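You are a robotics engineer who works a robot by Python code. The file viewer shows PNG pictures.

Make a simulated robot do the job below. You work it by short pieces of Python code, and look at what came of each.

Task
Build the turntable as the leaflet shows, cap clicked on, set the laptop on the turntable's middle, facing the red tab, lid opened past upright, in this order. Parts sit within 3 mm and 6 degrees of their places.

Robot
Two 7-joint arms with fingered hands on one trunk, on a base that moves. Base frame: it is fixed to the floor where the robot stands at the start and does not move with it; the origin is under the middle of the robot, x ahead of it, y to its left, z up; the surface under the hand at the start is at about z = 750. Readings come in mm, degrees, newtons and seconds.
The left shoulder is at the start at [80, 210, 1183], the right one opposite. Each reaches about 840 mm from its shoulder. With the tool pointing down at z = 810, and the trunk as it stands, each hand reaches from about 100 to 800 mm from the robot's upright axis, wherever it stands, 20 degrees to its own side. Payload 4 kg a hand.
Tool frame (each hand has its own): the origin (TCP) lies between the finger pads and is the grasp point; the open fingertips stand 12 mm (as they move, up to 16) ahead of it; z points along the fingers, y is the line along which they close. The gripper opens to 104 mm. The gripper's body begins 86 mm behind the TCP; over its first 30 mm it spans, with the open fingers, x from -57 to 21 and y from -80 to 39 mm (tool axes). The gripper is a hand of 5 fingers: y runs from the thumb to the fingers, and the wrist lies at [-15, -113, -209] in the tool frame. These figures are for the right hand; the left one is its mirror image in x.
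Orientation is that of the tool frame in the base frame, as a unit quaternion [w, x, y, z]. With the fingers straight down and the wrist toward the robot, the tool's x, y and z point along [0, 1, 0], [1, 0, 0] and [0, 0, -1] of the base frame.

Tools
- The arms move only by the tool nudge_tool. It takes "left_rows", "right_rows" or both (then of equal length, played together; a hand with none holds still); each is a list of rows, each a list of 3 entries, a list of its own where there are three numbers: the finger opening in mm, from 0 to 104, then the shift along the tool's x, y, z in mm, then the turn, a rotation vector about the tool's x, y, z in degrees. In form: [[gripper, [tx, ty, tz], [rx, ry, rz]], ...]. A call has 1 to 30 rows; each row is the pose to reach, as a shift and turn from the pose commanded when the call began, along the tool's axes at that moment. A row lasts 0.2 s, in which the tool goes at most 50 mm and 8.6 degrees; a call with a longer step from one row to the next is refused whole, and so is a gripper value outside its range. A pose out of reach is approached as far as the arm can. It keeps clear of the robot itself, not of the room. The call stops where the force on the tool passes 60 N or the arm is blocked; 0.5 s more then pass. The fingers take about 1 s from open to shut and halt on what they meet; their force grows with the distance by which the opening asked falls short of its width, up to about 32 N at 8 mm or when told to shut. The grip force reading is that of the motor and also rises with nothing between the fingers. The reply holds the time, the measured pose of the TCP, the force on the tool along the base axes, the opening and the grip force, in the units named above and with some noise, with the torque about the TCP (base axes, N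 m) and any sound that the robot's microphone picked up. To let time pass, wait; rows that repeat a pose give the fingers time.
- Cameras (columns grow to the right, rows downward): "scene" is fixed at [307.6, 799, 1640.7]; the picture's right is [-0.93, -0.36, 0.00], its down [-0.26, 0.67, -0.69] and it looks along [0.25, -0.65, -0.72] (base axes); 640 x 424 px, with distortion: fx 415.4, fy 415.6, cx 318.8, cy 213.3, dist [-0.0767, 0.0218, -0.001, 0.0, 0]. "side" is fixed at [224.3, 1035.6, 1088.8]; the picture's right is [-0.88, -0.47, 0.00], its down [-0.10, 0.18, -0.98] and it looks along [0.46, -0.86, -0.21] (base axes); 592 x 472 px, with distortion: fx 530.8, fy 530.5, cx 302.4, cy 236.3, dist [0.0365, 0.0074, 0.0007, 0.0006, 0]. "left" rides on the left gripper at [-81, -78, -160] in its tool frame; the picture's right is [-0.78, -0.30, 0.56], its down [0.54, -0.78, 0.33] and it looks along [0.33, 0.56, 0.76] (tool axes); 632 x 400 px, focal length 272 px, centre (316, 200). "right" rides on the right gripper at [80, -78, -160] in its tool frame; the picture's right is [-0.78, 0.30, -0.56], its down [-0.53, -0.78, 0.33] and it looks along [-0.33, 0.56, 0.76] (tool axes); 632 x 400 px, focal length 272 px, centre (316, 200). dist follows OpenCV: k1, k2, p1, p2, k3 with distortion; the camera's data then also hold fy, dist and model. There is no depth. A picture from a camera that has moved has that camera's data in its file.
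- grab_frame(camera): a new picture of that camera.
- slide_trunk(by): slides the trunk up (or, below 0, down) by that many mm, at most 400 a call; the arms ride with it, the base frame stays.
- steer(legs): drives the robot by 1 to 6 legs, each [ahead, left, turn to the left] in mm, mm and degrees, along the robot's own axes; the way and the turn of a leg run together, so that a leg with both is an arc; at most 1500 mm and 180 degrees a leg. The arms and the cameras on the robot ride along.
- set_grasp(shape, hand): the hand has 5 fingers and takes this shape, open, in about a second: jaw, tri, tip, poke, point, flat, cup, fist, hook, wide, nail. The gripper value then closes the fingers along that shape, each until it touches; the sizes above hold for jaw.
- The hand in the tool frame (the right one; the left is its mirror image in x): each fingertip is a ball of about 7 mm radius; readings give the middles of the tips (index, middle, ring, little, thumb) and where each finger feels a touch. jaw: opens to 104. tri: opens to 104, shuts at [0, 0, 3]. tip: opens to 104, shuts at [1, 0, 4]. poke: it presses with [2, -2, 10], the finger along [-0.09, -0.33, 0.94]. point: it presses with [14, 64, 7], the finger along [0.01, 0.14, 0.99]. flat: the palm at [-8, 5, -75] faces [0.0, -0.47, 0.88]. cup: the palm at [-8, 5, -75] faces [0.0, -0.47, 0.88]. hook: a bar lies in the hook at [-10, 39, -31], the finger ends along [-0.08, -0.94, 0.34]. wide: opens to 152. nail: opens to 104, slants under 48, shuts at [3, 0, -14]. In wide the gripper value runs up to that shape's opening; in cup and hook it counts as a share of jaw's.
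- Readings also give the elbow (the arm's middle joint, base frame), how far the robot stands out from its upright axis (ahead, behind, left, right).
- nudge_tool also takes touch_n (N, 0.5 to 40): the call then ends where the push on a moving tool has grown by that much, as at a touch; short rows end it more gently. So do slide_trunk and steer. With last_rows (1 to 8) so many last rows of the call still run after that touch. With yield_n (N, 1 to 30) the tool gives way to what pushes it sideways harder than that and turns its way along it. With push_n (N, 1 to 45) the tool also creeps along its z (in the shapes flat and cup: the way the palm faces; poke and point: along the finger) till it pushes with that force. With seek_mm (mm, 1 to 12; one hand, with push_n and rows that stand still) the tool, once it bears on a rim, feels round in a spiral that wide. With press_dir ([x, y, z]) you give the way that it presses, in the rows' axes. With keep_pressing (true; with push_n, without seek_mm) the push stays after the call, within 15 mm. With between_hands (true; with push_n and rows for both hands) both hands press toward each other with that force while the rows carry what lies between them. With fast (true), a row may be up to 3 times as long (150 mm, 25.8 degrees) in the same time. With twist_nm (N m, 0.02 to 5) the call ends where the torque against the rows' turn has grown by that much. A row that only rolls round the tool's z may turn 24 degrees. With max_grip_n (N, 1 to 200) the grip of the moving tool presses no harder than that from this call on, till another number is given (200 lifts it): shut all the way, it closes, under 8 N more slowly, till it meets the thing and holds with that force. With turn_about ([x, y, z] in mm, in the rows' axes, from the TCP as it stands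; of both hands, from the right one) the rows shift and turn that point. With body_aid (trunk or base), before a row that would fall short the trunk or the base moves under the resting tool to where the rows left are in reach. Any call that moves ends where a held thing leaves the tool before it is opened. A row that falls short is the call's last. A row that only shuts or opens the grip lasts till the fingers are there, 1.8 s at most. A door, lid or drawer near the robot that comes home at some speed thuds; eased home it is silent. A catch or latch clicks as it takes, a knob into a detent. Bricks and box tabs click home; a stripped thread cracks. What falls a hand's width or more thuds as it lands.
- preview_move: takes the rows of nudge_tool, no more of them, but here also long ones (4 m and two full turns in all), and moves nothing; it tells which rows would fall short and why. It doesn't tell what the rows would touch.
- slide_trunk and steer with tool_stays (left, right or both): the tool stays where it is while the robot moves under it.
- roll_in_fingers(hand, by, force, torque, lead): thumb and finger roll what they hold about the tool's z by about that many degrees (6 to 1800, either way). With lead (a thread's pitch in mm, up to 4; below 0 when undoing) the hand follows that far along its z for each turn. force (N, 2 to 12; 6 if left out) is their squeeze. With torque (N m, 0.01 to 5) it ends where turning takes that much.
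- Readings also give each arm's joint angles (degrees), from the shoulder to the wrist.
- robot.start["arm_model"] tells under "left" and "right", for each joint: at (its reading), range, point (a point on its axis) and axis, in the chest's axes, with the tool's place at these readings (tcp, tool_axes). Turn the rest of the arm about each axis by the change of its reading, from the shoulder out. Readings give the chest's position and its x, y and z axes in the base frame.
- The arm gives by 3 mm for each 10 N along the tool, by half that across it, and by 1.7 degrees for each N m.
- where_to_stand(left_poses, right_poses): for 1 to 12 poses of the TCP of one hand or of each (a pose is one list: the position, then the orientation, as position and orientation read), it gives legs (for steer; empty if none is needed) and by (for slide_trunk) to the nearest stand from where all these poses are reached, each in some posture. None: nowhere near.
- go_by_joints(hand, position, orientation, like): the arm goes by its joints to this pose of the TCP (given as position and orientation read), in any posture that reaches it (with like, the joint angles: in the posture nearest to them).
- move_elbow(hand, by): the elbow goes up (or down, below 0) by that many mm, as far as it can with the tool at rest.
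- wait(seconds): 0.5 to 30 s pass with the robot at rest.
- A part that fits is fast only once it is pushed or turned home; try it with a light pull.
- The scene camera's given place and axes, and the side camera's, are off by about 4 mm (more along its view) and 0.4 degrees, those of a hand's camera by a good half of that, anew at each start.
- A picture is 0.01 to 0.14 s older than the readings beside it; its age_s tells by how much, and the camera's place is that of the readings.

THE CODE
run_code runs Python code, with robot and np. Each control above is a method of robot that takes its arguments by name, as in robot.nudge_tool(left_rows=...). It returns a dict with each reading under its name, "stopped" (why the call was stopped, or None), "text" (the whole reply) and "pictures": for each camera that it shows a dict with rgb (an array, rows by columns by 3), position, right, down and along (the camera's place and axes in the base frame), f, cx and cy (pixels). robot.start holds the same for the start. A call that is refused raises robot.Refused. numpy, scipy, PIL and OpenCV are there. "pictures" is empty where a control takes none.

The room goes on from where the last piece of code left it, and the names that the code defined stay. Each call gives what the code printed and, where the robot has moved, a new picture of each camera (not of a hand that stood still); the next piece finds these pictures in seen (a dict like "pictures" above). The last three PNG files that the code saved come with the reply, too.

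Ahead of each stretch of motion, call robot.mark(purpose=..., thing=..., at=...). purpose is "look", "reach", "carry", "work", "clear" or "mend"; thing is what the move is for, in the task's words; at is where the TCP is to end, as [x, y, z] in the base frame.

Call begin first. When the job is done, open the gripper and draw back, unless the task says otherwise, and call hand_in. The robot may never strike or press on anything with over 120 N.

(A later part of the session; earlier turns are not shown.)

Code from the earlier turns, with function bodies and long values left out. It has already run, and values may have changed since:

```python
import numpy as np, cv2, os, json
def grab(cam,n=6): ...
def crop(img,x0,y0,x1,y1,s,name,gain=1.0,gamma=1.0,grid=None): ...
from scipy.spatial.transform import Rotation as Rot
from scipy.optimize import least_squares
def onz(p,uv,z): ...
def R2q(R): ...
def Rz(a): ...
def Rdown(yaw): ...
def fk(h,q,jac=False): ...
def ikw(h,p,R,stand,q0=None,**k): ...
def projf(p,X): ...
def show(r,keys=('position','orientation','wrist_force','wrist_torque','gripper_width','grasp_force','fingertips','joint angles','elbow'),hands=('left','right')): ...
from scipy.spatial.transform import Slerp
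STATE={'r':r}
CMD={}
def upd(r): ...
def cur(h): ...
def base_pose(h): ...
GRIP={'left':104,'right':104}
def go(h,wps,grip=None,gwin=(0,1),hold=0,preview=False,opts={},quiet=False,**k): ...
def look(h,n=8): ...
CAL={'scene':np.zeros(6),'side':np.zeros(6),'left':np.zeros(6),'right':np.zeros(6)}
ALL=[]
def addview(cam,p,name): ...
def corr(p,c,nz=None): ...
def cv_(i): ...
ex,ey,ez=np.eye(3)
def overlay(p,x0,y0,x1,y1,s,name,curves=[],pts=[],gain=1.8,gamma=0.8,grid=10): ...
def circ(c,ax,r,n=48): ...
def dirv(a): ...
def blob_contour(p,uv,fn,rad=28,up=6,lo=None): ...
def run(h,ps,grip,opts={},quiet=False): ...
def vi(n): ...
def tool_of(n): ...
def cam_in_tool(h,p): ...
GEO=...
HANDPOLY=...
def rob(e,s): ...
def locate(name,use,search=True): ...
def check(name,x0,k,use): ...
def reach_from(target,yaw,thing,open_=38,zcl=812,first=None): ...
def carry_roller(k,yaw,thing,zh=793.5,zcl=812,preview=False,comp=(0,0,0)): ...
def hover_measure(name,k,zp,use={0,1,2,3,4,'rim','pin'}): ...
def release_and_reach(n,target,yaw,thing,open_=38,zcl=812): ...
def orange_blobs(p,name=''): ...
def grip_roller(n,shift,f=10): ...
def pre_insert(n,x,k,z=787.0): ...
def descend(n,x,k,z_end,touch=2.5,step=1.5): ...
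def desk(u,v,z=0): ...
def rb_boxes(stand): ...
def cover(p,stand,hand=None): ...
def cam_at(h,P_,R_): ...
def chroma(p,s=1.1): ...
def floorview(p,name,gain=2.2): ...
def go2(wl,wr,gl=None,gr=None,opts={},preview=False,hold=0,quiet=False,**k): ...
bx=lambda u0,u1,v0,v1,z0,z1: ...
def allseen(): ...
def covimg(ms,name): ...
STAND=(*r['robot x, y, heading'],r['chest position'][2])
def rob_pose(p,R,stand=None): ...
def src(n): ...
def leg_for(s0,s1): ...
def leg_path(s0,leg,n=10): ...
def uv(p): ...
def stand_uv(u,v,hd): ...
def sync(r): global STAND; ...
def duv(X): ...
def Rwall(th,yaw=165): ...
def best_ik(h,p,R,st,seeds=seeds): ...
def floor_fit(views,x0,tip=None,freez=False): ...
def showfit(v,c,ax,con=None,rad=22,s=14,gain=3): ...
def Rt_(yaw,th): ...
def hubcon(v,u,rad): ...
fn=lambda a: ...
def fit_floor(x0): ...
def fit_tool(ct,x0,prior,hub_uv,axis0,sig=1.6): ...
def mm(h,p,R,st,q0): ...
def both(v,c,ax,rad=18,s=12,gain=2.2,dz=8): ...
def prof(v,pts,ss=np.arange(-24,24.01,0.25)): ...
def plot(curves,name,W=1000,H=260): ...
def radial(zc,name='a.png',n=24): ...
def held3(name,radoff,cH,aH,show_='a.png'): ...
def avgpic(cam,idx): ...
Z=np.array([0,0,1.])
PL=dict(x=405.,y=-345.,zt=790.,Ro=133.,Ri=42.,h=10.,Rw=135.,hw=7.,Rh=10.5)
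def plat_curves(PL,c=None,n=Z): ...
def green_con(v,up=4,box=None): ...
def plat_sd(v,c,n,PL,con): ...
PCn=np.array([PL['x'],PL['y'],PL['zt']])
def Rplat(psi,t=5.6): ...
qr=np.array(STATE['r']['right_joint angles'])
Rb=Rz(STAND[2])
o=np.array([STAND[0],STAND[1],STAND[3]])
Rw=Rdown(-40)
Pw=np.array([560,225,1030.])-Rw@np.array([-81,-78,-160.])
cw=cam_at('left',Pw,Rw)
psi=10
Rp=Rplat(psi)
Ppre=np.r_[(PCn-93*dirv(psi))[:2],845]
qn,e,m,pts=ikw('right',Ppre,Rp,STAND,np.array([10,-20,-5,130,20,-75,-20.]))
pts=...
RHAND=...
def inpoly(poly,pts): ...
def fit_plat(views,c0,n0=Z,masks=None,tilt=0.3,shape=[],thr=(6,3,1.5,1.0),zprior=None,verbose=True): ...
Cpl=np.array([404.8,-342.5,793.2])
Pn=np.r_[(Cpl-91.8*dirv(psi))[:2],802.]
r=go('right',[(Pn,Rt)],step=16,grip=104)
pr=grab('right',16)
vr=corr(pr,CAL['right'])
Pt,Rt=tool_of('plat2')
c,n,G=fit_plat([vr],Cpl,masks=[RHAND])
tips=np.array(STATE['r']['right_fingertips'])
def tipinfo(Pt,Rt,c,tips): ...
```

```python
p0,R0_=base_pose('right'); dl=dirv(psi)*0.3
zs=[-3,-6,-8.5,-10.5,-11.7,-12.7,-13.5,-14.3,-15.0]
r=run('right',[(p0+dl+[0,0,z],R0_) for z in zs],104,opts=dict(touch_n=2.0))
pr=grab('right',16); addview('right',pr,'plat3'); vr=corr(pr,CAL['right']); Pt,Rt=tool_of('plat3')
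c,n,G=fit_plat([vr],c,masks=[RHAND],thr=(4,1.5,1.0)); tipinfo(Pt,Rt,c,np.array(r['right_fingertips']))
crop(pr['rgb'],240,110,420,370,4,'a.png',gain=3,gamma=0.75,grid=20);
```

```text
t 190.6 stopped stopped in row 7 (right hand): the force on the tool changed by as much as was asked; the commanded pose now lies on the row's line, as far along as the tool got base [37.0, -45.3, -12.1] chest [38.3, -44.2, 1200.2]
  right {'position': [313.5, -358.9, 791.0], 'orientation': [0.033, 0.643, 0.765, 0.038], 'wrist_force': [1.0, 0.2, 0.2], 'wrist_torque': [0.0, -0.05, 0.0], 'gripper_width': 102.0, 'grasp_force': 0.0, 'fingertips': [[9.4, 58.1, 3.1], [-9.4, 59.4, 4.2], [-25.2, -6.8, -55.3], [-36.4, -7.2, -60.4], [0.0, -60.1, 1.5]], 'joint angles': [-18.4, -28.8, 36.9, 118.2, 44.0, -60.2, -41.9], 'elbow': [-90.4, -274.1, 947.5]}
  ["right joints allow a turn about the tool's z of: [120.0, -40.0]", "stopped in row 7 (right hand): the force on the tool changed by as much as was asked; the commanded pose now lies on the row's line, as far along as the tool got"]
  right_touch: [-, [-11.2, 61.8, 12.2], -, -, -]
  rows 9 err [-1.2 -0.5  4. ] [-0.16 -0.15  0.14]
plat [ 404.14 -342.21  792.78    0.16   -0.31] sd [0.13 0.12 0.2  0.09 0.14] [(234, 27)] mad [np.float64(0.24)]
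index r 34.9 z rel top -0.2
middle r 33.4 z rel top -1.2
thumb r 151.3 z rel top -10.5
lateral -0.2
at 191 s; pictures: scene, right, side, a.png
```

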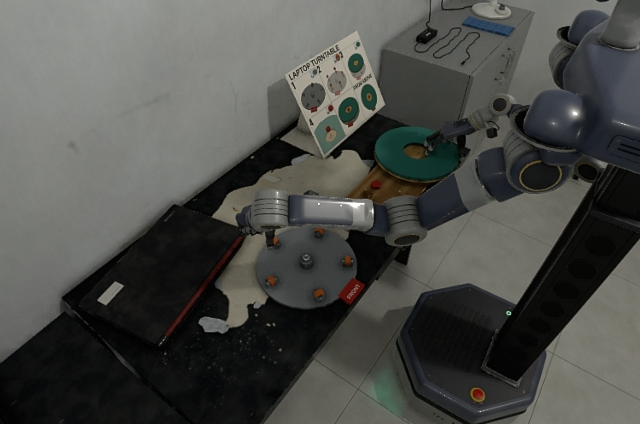

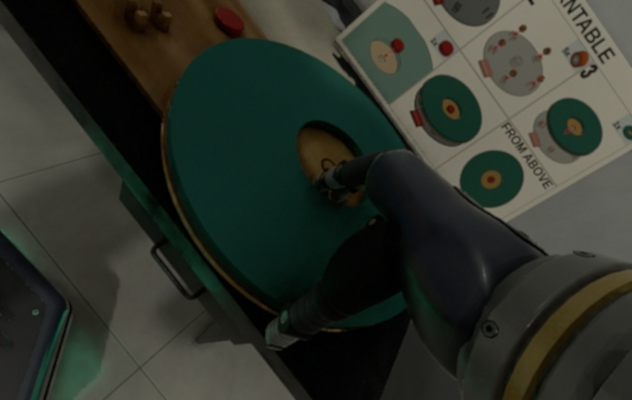

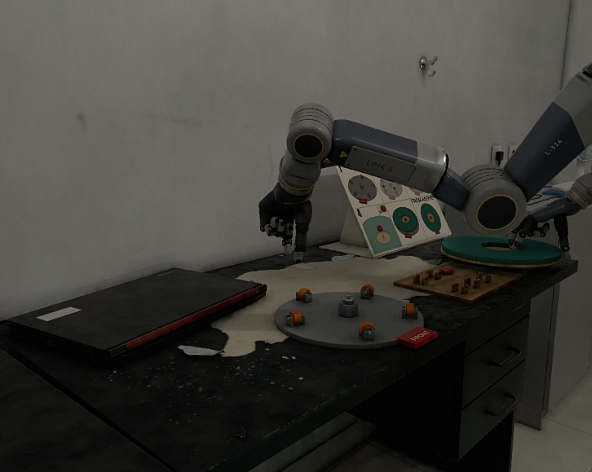

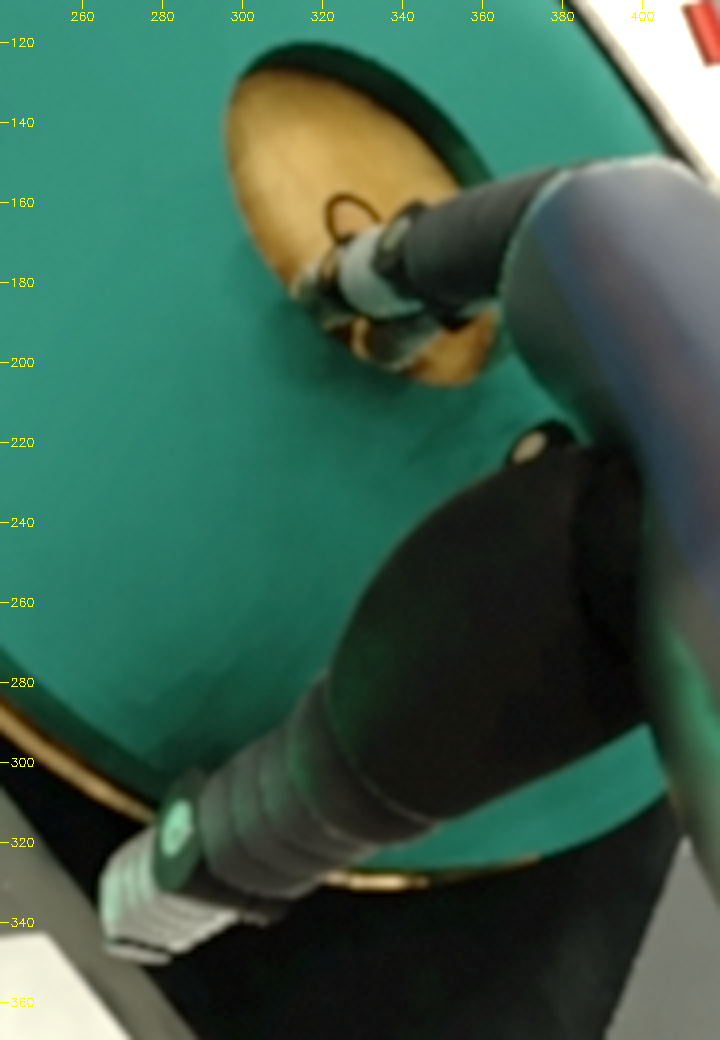

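```python
p0,R0_=cur('right'); CMD['right']=(p0,R0_)
p=p0+np.array([0,0,-1.3])-dirv(psi)*0.4
r=run('right',[(p,R0_),(p,R0_),(p,R0_),(p,R0_)],[100,84,84,84],opts=dict(max_grip_n=200))
print(r['text'])
pr=grab('right',16); addview('right',pr,'plat4'); vr=corr(pr,CAL['right']); Pt,Rt=tool_of('plat4')
c,n,G=fit_plat([vr],c,masks=[RHAND],thr=(4,1.5,1.0),tilt=2); tipinfo(Pt,Rt,c,np.array(r['right_fingertips']))
crop(pr['rgb'],240,110,420,370,4,'a.png',gain=3,gamma=0.75,grid=20);
```

```text
t 192.0 stopped None base [37.0, -45.3, -12.1] chest [37.6, -45.3, 1200.2]
  right {'position': [312.0, -359.6, 791.0], 'orientation': [0.035, 0.643, 0.764, 0.04], 'wrist_force': [-1.3, -1.5, 5.8], 'wrist_torque': [-0.01, -0.18, 0.05], 'gripper_width': 93.4, 'grasp_force': 31.6, 'fingertips': [[9.0, 52.8, 4.8], [-8.3, 53.6, 3.8], [-25.3, -6.5, -58.1], [-35.4, -8.0, -63.9], [-1.1, -51.8, 4.6]], 'joint angles': [-18.2, -29.0, 37.1, 118.3, 44.5, -60.0, -42.3], 'elbow': [-90.7, -270.5, 945.4]}
  ["right joints allow a turn about the tool's z of: [120.0, -40.0]"]
  right_touch: [[10.1, 48.9, -0.9], [-9.8, 51.1, 6.2], -, -, [0.5, -46.5, 2.0]]
  rows 4 err [-1.1 -0.6  1.3] [ 0.03 -0.33 -0.07]
time: 192.0
left_position: [669.7, 233.7, 872.0]
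left_orientation: [0.001, 0.908, 0.419, 0.002]
left_wrist_force: [-0.6, 0.3, 0.4]
left_mean force: [0.21, 0.02, -0.18]
left_wrist_torque: [0.0, 0.01, -0.02]
left_gripper_width: 36.6
left_grasp_force: 0.0
left_shape: tip
left_fingertips: [[0.1, 26.3, 3.5], [8.1, -3.8, -48.0], [24.8, -7.3, -54.8], [36.1, -7.9, -62.4], [0.2, -25.9, 3.4]]
left_joint angles: [19.5, 45.4, 26.7, 65.5, 15.9, -93.5, -67.0]
left_elbow: [358.4, 159.1, 977.9]
right_position: [312.0, -359.6, 791.0]
right_orientation: [0.035, 0.643, 0.764, 0.04]
right_wrist_force: [-1.3, -1.5, 5.8]
right_mean force: [-0.32, 0.16, 4.43]
right_wrist_torque: [-0.01, -0.18, 0.05]
right_gripper_width: 93.4
right_grasp_force: 31.6
right_shape: tri
right_fingertips: [[9.0, 52.8, 4.8], [-8.3, 53.6, 3.8], [-25.3, -6.5, -58.1], [-35.4, -8.0, -63.9], [-1.1, -51.8, 4.6]]
right_touch: [[10.1, 48.9, -0.9], [-9.8, 51.1, 6.2], -, -, [0.5, -46.5, 2.0]]
right_joint angles: [-18.2, -29.0, 37.1, 118.3, 44.5, -60.0, -42.3]
right_elbow: [-90.7, -270.5, 945.4]
right joints allow a turn about the tool's z of: [120.0, -40.0]
trunk travel left (down, up): [-576.0, 264.0]
robot x, y, heading: [37.0, -45.3, -12.1]
stands out: [614.0, 270.0, 530.0, 369.0]
chest position: [37.6, -45.3, 1200.2]
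chest axes: [[0.9781, -0.2081, -0.0011], [0.2081, 0.9781, -0.0004], [0.0012, 0.0002, 1.0]]
plat [ 406.27 -342.76  794.51    0.14   -0.47] sd [0.13 0.13 0.22 0.1  0.16] [(228, 27)] mad [np.float64(0.26)]
index r 41.1 z rel top -1.3
middle r 40.5 z rel top -0.3
thumb r 144.3 z rel top -12.2
lateral 0.5
at 192 s; pictures: scene, right, side, a.png
```

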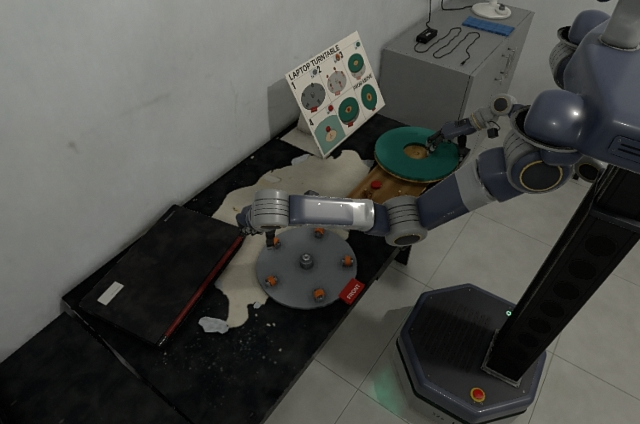

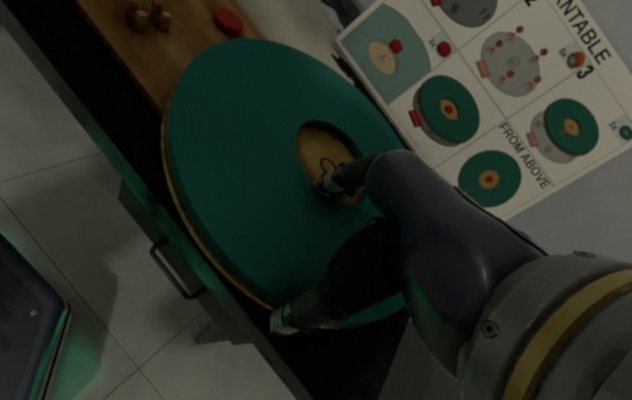

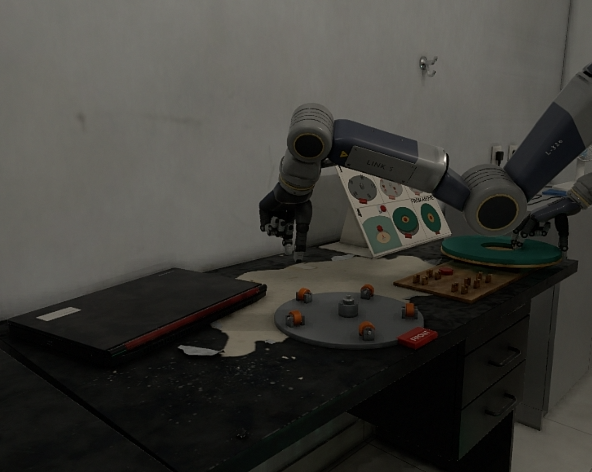

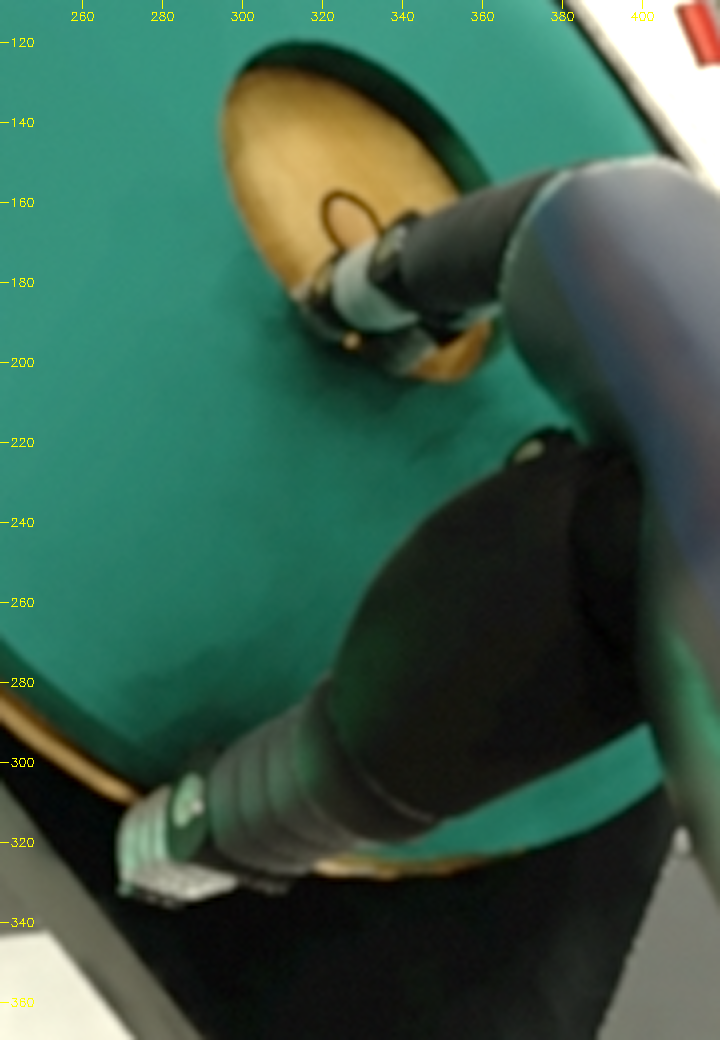

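```python
cT0=Rt.T@(c-Pt); nT0=Rt.T@n; print(cT0,nT0)
robot.mark(purpose='clear',thing='turntable',at=[float(v) for v in Pw])
r=upd(robot.move_elbow(hand='left',by=150)); print(r['left_elbow'],r['left_position'],r['stopped'])
p0,R0_=base_pose('right')
robot.mark(purpose='carry',thing='platter',at=[float(v) for v in np.r_[(np.array([580.2,193,0])-92.5*dirv(35))[:2],796]])
zs=[2,5,9,14,20,26,26,26]
r=run('right',[(p0+[0,0,z],R0_) for z in zs],84); print(r.get('right_mean force'))
pr=grab('right',8); ct=cam_in_tool('right',pr)
cT1,nT1,G=fit_plat([ct],cT0,nT0,masks=[RHAND],tilt=5); print('shift',cT1-cT0,'normal in base',cur('right')[1]@nT1)
vs=grab('side',4); crop(vs['rgb'],430,200,592,300,7,'a.png',gain=2.4,gamma=0.75,grid=10);
```

```text
[ 0.54 92.93  7.71] [ 0.01  0.1  -0.99]
[439.0, 65.1, 1125.3] [669.8, 233.7, 872.0] None
t 195.7 stopped None base [37.0, -45.3, -12.1] chest [38.9, -45.3, 1200.9]
  right {'position': [312.5, -360.4, 814.6], 'orientation': [0.028, 0.644, 0.764, 0.035], 'wrist_force': [-0.5, 0.7, -4.5], 'wrist_torque': [-0.05, 0.34, 0.02], 'gripper_width': 92.0, 'grasp_force': 31.9, 'fingertips': [[8.1, 52.3, 5.0], [-8.9, 52.0, 3.8], [-25.0, -3.9, -66.8], [-37.2, -6.2, -71.0], [0.1, -52.2, 2.8]], 'joint angles': [-18.7, -27.4, 39.4, 122.3, 42.9, -66.1, -39.4], 'elbow': [-79.9, -273.2, 943.3]}
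  ["right joints allow a turn about the tool's z of: [110.0, -40.0]"]
  right_touch: [[9.0, 47.0, 0.0], [-9.8, 48.9, 4.0], -, -, [0.7, -48.0, 2.0]]
  rows 8 err [-0.6 -1.4 -1.1] [ 0.11  0.66 -0.15]
[-0.14, 0.07, -3.17]
plat [-1.05 92.    9.78 -0.6  -0.24] sd [0.12 0.17 0.27 0.15 0.11] [(223, 23)] mad [np.float64(0.27)]
shift [-1.59 -0.94  2.07] normal in base [ 0.02 -0.    1.  ]
at 196 s; pictures: scene, right, side, a.png
```

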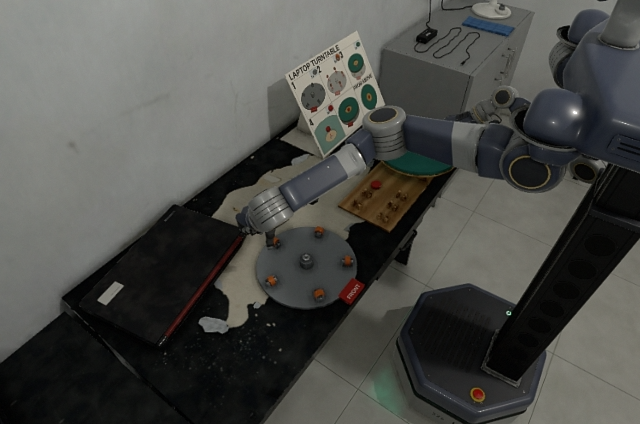

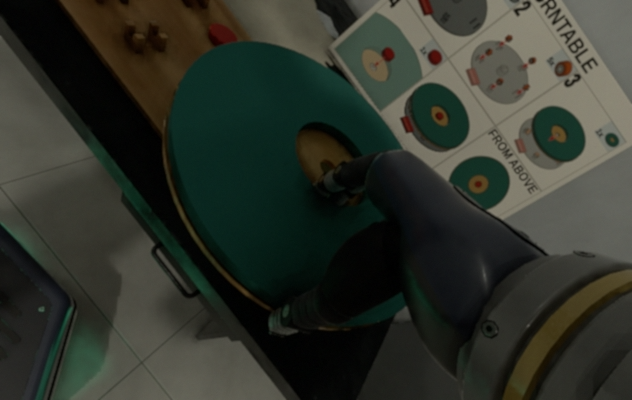

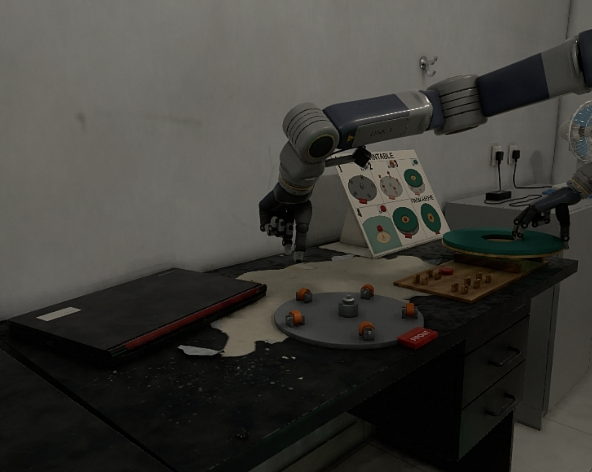

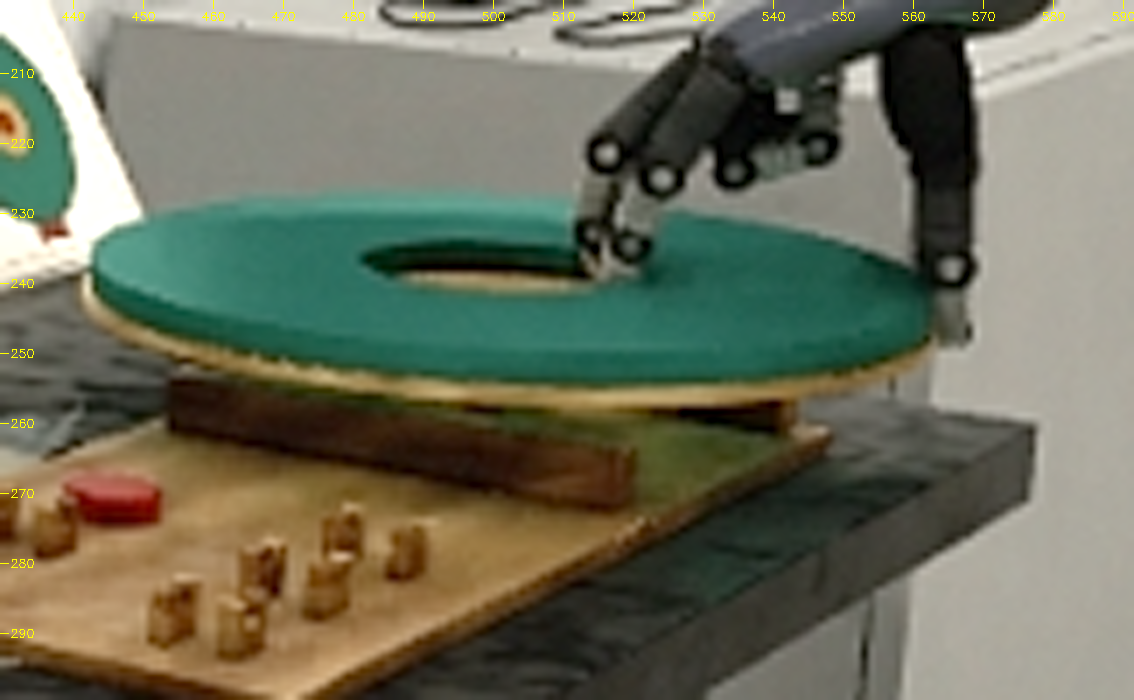

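```python
sync(STATE['r']); CMD['right']=(p0+[0,0,26],R0_)
ql=np.array(STATE['r']['left_joint angles']); print(ql)
Rb=Rz(STAND[2]); o=np.array([STAND[0],STAND[1],STAND[3]])
cands=[]
for seed in ([70,60,-60,65,-30,-70,20],[60,50,-40,65,-10,-80,0],[80,70,-80,65,-40,-60,40]):
    q,e,m,pts=ikw('left',Pw,Rw,STAND,np.array(seed,float),center=0.0); print(q.round(0),round(e,1),m.min().round(0),pts[3].round(0),pts[4].round(0),pts[5].round(0)); cands.append(q)
for s in np.linspace(0,1,7):
    p,R,pts=fk('left',ql+(cands[0]-ql)*s); print((Rb@p+o).round(0),(Rb@pts[3]+o).round(0))
Rpl=Rplat(35); Ppl=np.r_[(np.array([580.2,193,0])-92.5*dirv(35))[:2],815]
q,e,m,pts=ikw('right',Ppl,Rpl,STAND,np.array(STATE['r']['right_joint angles'])); print('right',q.round(0),pts[3].round(0),pts[5].round(0),cam_at('right',Ppl,Rpl)['position'].round(0))
```

```text
STAND (37.0, -45.3, -12.1, 1200.9) uv [ 47. -34.] stopped None
[   0.2   75.1   93.4   65.7  -40.5  -86.  -100.3]
[ 60.  53. -53.  64.  65. -72. -43.] 0.0 43.0 [ 301.  328. 1013.] [ 394.  317. 1044.] [ 595.  321. 1079.]
[ 51.  47. -33.  64.  52. -80. -48.] 0.0 35.0 [311. 285. 985.] [ 400.  290. 1027.] [ 595.  321. 1079.]
[ 67.  67. -81.  64.  88. -57. -39.] 0.0 40.0 [ 300.  380. 1082.] [ 393.  349. 1087.] [ 595.  321. 1079.]
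[668. 235. 874.] [ 436.   65. 1126.]
[714. 344. 966.] [ 438.  116. 1100.]
[ 740.  391. 1048.] [ 428.  168. 1075.]
[ 758.  382. 1084.] [ 408.  218. 1054.]
[ 762.  341. 1057.] [ 378.  263. 1037.]
[738. 289. 976.] [ 342.  300. 1023.]
[672. 237. 870.] [ 301.  328. 1013.]
right [-42.  40. -26.  60.   2. -56.  21.] [ 226. -186.  959.] [ 404.   51. 1012.] [382. 152. 967.]
at 196 s; pictures: none, as the robot has not moved
```

```python
robot.mark(purpose='clear',thing='turntable',at=[float(v) for v in Pw])
r=upd(robot.go_by_joints(hand='left',position=[float(v) for v in Pw],orientation=[float(v) for v in R2q(Rw)],like=[63.,58,-65,64,75,-66,-41])); CMD['left']=(Pw,Rw); show(r,keys=('position','elbow','gripper_width','grasp_force','wrist_force'))
p=locate('wait1',{0,1,2,3,4,'rim','pin'}); vw=cv_('wait1')
TCc=np.array([GEO['cx'],GEO['cy'],0])
overlay(vw,450,215,540,305,10,'a.png',[circ(TCc+[0,0,z],Z,rr) for z,rr in ((778,16.5),(784,10.1),(790,3.3))],gain=2.2,grid=10)
pr=grab('right',8); ct=cam_in_tool('right',pr)
cT2,nT2,G=fit_plat([ct],cT1,nT1,masks=[RHAND],tilt=5,thr=(3,1.5,1.0)); print('shift',cT2-cT1,'normal in base',np.degrees(cur('right')[1]@nT2)[:2])
```

```text
t 200.9 stopped None base [37.0, -45.3, -12.1] chest [38.8, -43.5, 1200.7]
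  left {'position': [671.5, 237.5, 869.8], 'elbow': [296.5, 359.9, 1043.0], 'gripper_width': 36.6, 'grasp_force': 0.0, 'wrist_force': [0.2, -0.7, 0.0]}
  right {'position': [312.3, -360.0, 814.6], 'elbow': [-82.1, -273.2, 943.2], 'gripper_width': 91.9, 'grasp_force': 31.8, 'wrist_force': [1.1, -0.9, -3.8]}
  right_touch: [[9.9, 46.9, 0.1], [-10.8, 47.9, 5.0], -, -, [1.5, -47.8, 1.9]]
wait1 93 mad 0.19 [-1.69 -0.31 -0.28  0.05  0.03  0.07] [0.14 0.14 0.19 0.06 0.06 0.05]
  tool [670.42 237.21 868.21] reading [671.5 237.5 869.8] cmd [671.82 236.91 870.  ]
plat [-1.26 92.03  9.87  0.82 -0.14] sd [0.12 0.14 0.26 0.14 0.1 ] [(236, 26)] mad [np.float64(0.22)]
shift [-0.21  0.04  0.09] normal in base [0.79 1.05]
at 201 s; pictures: scene, side, a.png
```

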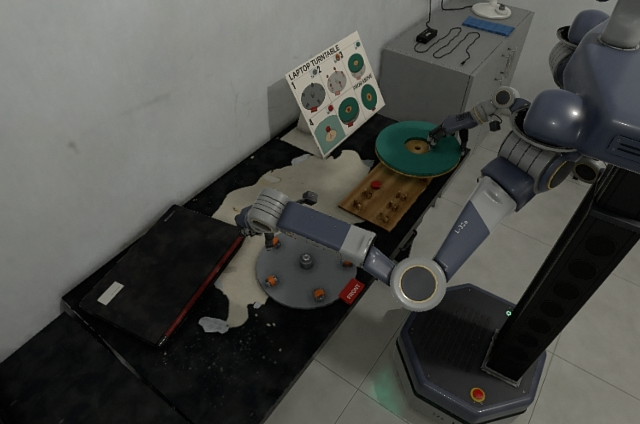

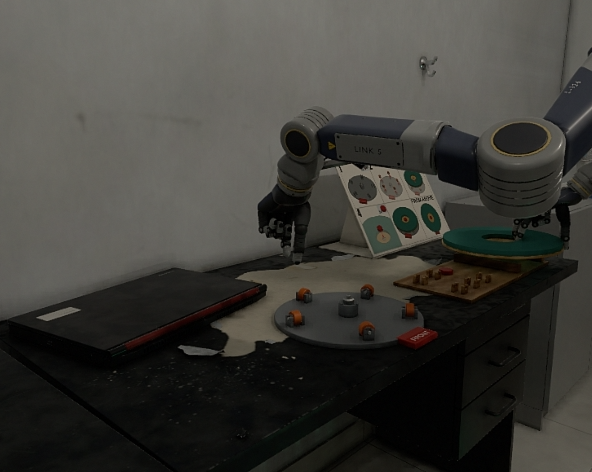

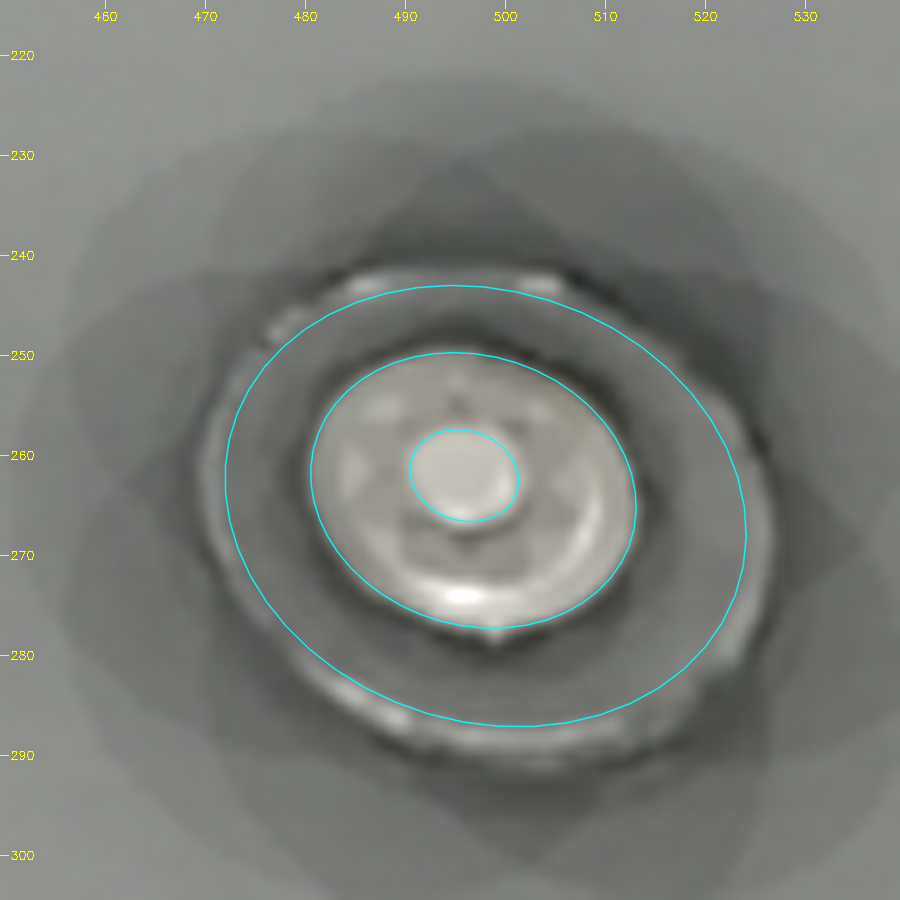

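```python
nT=(nT1+nT2)/2; nT/=np.linalg.norm(nT); cT=(cT1+cT2)/2
Rc=cur('right')[1]; Rcmd=base_pose('right')[1]
Rn=Rz(25)@Rc; nb=Rn@nT; fix=Rot.from_rotvec(np.cross(nb,Z)).as_matrix(); print('tilt fix',np.degrees(np.cross(nb,Z)))
Ract=fix@Rn; Rn_cmd=fix@Rz(25)@Rcmd
Ph=TCc+[0,0,818]-Ract@cT; print(Ph)
CMD['right']=(cur('right')[0],Rc)
p0=cur('right')[0]; mid1=p0+(Ph-p0)*0.15; mid1[2]=828; mid2=p0+(Ph-p0)*0.85; mid2[2]=Ph[2]+6
sl=Slerp([0,1],Rot.from_matrix([Rc,Ract]))
wps=[(mid1,sl(0.15).as_matrix()),(mid2,sl(0.85).as_matrix()),(Ph,Ract)]
go('right',wps,preview=True,step=32)
robot.mark(purpose='carry',thing='platter',at=[float(Ph[0]),float(Ph[1]),float(Ph[2]-19)])
r=go('right',wps,step=32,hold=1)
pl=look('left',12); addview('left',pl,'plH'); ALL[vi('plH')]['noise']=ALL[vi('wait1')]['noise'].copy()
crop(pl['rgb'],380,160,620,380,4,'a.png',gain=2.2,gamma=0.8,grid=20);
```

```text
tilt fix [ 0.9  -0.45  0.  ]
[503.47 141.23 817.65]
20 every row is in reach
right fingertips at the last pose, as now bent (base frame): [[540.0, 180.0, 821.0], [549.0, 164.0, 822.0], [507.0, 115.0, 885.0], [512.0, 104.0, 890.0], [460.0, 113.0, 811.0]]
t 206.1 stopped None base [37.0, -45.3, -12.1] chest [39.5, -42.5, 1200.7]
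  right {'position': [502.5, 142.3, 821.8], 'orientation': [0.023, 0.461, 0.885, 0.053], 'wrist_force': [0.4, -0.2, -3.5], 'wrist_torque': [-0.17, 0.28, -0.01], 'gripper_width': 92.1, 'grasp_force': 32.0, 'fingertips': [[9.4, 50.2, 4.6], [-9.1, 50.8, 4.7], [-25.0, -3.9, -66.8], [-37.2, -6.2, -71.0], [0.6, -53.4, 3.0]], 'joint angles': [-50.9, 36.6, -9.2, 63.1, -4.2, -56.6, 14.6], 'elbow': [199.2, -166.6, 949.6]}
  ["right joints allow a turn about the tool's z of: [80.0, -80.0]"]
  right_touch: [[9.2, 47.0, 2.3], [-11.3, 47.1, 4.6], -, -, [0.6, -47.9, 2.7]]
  rows 21 err [-1.   1.1  4.2] [ 0.33 -0.13  0.26]
at 206 s; pictures: scene, right, side, a.png
```

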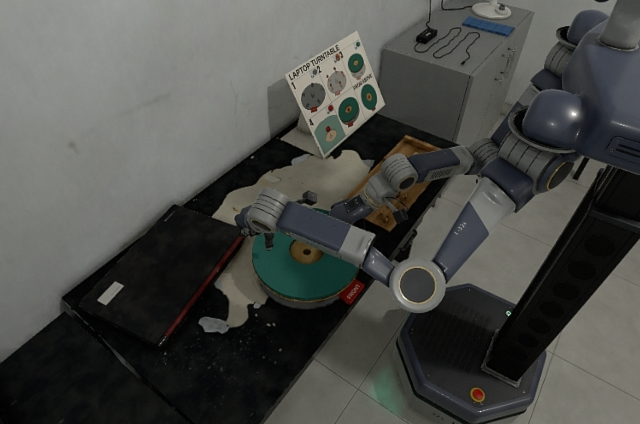

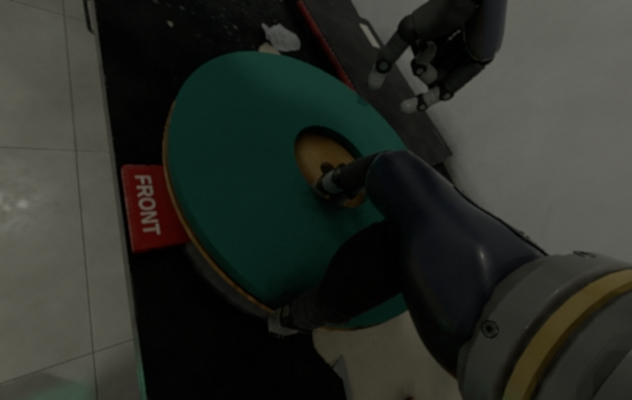

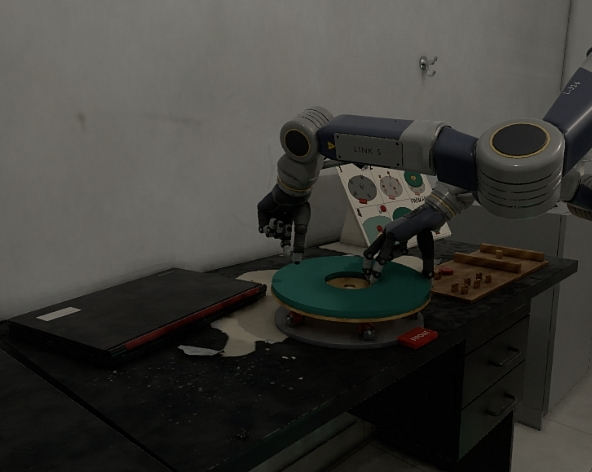

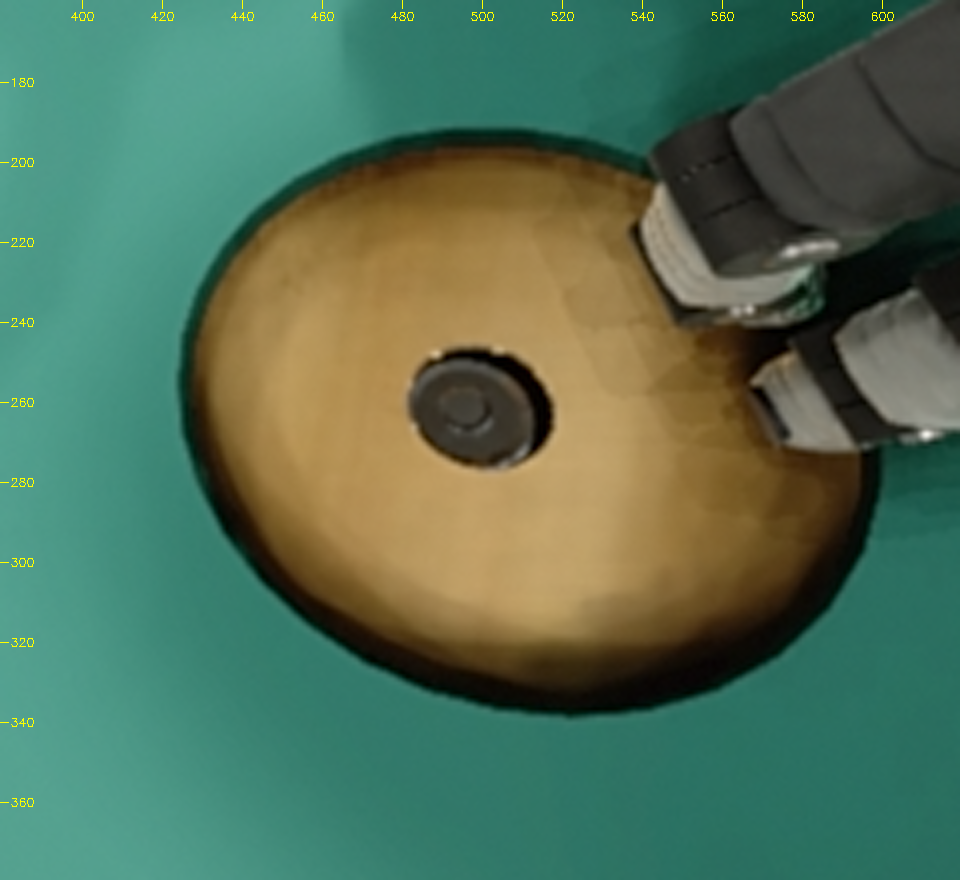

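```python
def hole_meas(pl,zf,vref,stud0=None):
    a=pl['rgb']; f=lambda a:(a[...,0]-a[...,2])
    u0=projf(vref,TCc+[0,0,zf])[0]
    ring=f(a[int(u0[1])-30:int(u0[1])+30,int(u0[0])-30:int(u0[0])+30]); top=np.median(ring)
    con=blob_contour(pl,u0,lambda a:0.5*top-f(a),30)
    X=onz(vref,con,zf)[:,:2]
    sol=least_squares(lambda x:rob(np.linalg.norm(X-x[:2],axis=1)-x[2],0.3),[TCc[0],TCc[1],10.])
    return sol.x,con
vs=corr(grab('side',8),CAL['side']); vc=corr(grab('scene',8),CAL['scene']); vl=cv_('plH'); vl=dict(vw); vl['rgb']=pl['rgb']
c,n,G=fit_plat([vs,vc,vl],TCc+[0,0,821],masks=[None,None,HANDPOLY],tilt=3)
print('normal',np.degrees(n[:2]))
hx,con=hole_meas(pl,c[2]-10,vl); print('hole',hx,'off',hx[:2]-TCc[:2])
im=overlay(vl,470,235,530,290,15,'a.png',[circ(TCc+[0,0,z],Z,rr) for z,rr in ((784,10.1),(790,3.3))]+[(circ(np.r_[hx[:2],c[2]-10],Z,hx[2]),(255,0,255))],gain=3.5,grid=10)
overlay(vs,260,240,445,355,6,'b.png',plat_curves(G,c,n),gain=2.2,grid=20);
```

```text
plat [576.83 195.91 820.77   1.78  -3.56] sd [0.19 0.11 0.13 0.12 0.07] [(154, 25), (59, 29), (193, 85)] mad [np.float64(0.23), np.float64(0.62), np.float64(0.18)]
normal [-1.78  3.55]
hole [576.7  194.39   9.72] off [-3.47  1.39]
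at 206 s; pictures: a.png, b.png
```

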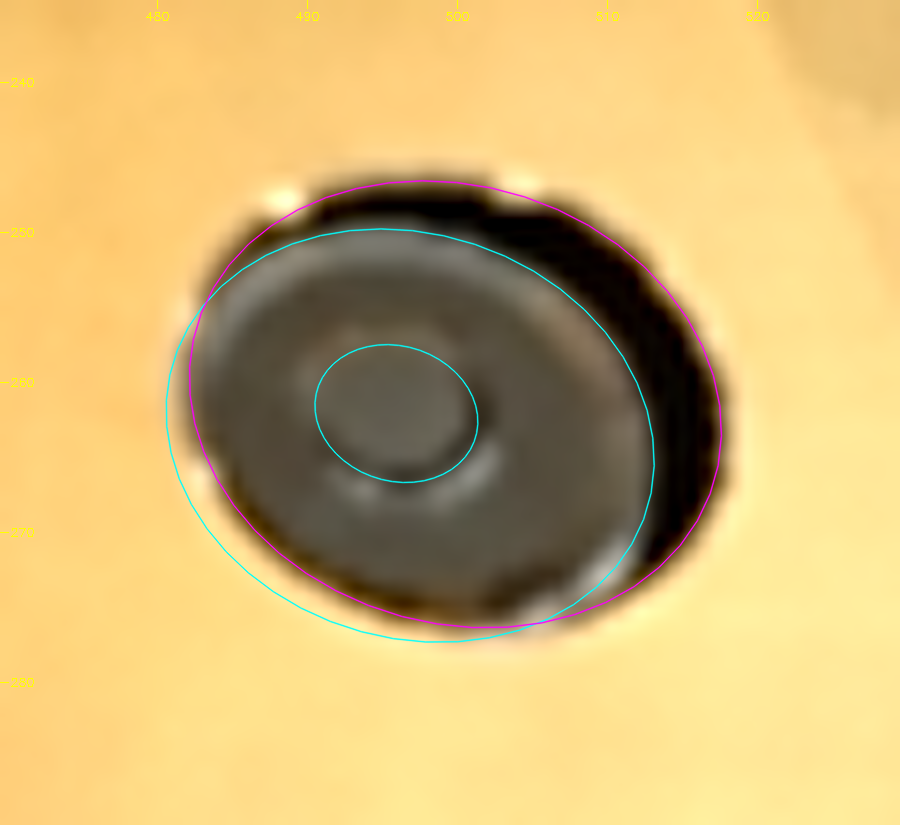

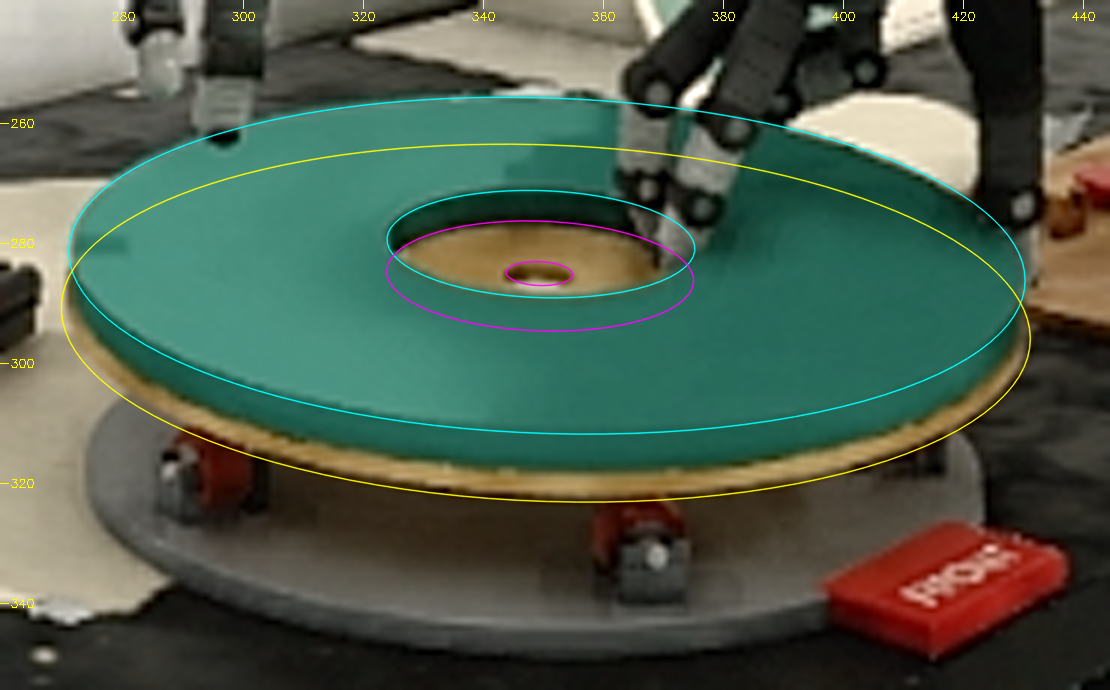

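```python
def move_about(h,piv,d,w,n=3,grip=None,opts={}):
    Pa,Ra=cur(h); Pc_,Rc_=base_pose(h); ps=[]
    for f in np.arange(1,n+1)/n:
        dR=Rot.from_rotvec(np.array(w)*f).as_matrix(); ps.append((Pc_+np.array(d)*f+(dR@(Pa-piv)-(Pa-piv)),dR@Rc_))
    return run(h,ps+[ps[-1]],GRIP[h] if grip is None else grip,opts=opts)
piv=np.r_[hx[:2],c[2]-13]
r=move_about('right',piv,[3.4,-1.3,-11.5],np.cross(n,Z),n=4)
def plat_state(c0,tag='a.png'):
    pl=look('left',10); vl=dict(vw); vl['rgb']=pl['rgb']
    vs=corr(grab('side',8),CAL['side']); vc=corr(grab('scene',8),CAL['scene'])
    c,n,G=fit_plat([vs,vc,vl],c0,masks=[None,None,HANDPOLY],tilt=3,thr=(5,2.5,1.0)); print('normal',np.degrees(n[:2]))
    hx,con=hole_meas(pl,c[2]-10,vl); print('hole',hx,'off',hx[:2]-TCc[:2])
    overlay(vl,470,235,530,290,15,'a.png',[circ(TCc+[0,0,z],Z,rr) for z,rr in ((784,10.1),(790,3.3))]+[(circ(np.r_[hx[:2],c[2]-10],Z,hx[2]),(255,0,255))],gain=3.0,grid=10)
    overlay(vs,260,240,445,355,6,'b.png',plat_curves(G,c,n),gain=2.2,grid=20)
    return c,n,hx
c,n,hx=plat_state(TCc+[0,0,809])
```

```text
t 207.3 stopped None base [37.0, -45.3, -12.1] chest [39.7, -42.5, 1200.7]
  right {'position': [506.2, 140.1, 808.5], 'orientation': [-0.006, 0.463, 0.883, 0.071], 'wrist_force': [-0.7, -0.7, -2.8], 'wrist_torque': [-0.2, 0.28, -0.04], 'gripper_width': 92.1, 'grasp_force': 31.8, 'fingertips': [[9.4, 50.2, 4.6], [-9.1, 50.8, 4.7], [-25.0, -3.9, -66.8], [-37.2, -6.2, -71.0], [0.6, -53.4, 3.0]], 'joint angles': [-49.4, 35.6, -8.0, 61.8, 0.5, -52.9, 12.4], 'elbow': [196.9, -172.8, 944.1]}
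  ["right joints allow a turn about the tool's z of: [80.0, -80.0]"]
  right_touch: [[9.7, 47.1, 1.6], [-10.8, 47.4, 4.1], -, -, [0.5, -48.4, 2.7]]
  rows 5 err [-1.1  1.   3.3] [0.16 0.08 0.17]
plat [580.36 192.18 809.04  -0.52   0.93] sd [0.16 0.13 0.12 0.1  0.07] [(155, 24), (74, 30), (199, 83)] mad [np.float64(0.13), np.float64(0.43), np.float64(0.16)]
normal [ 0.52 -0.93]
hole [579.91 192.81   9.62] off [-0.26 -0.19]
at 207 s; pictures: scene, right, side, a.png, b.png
```

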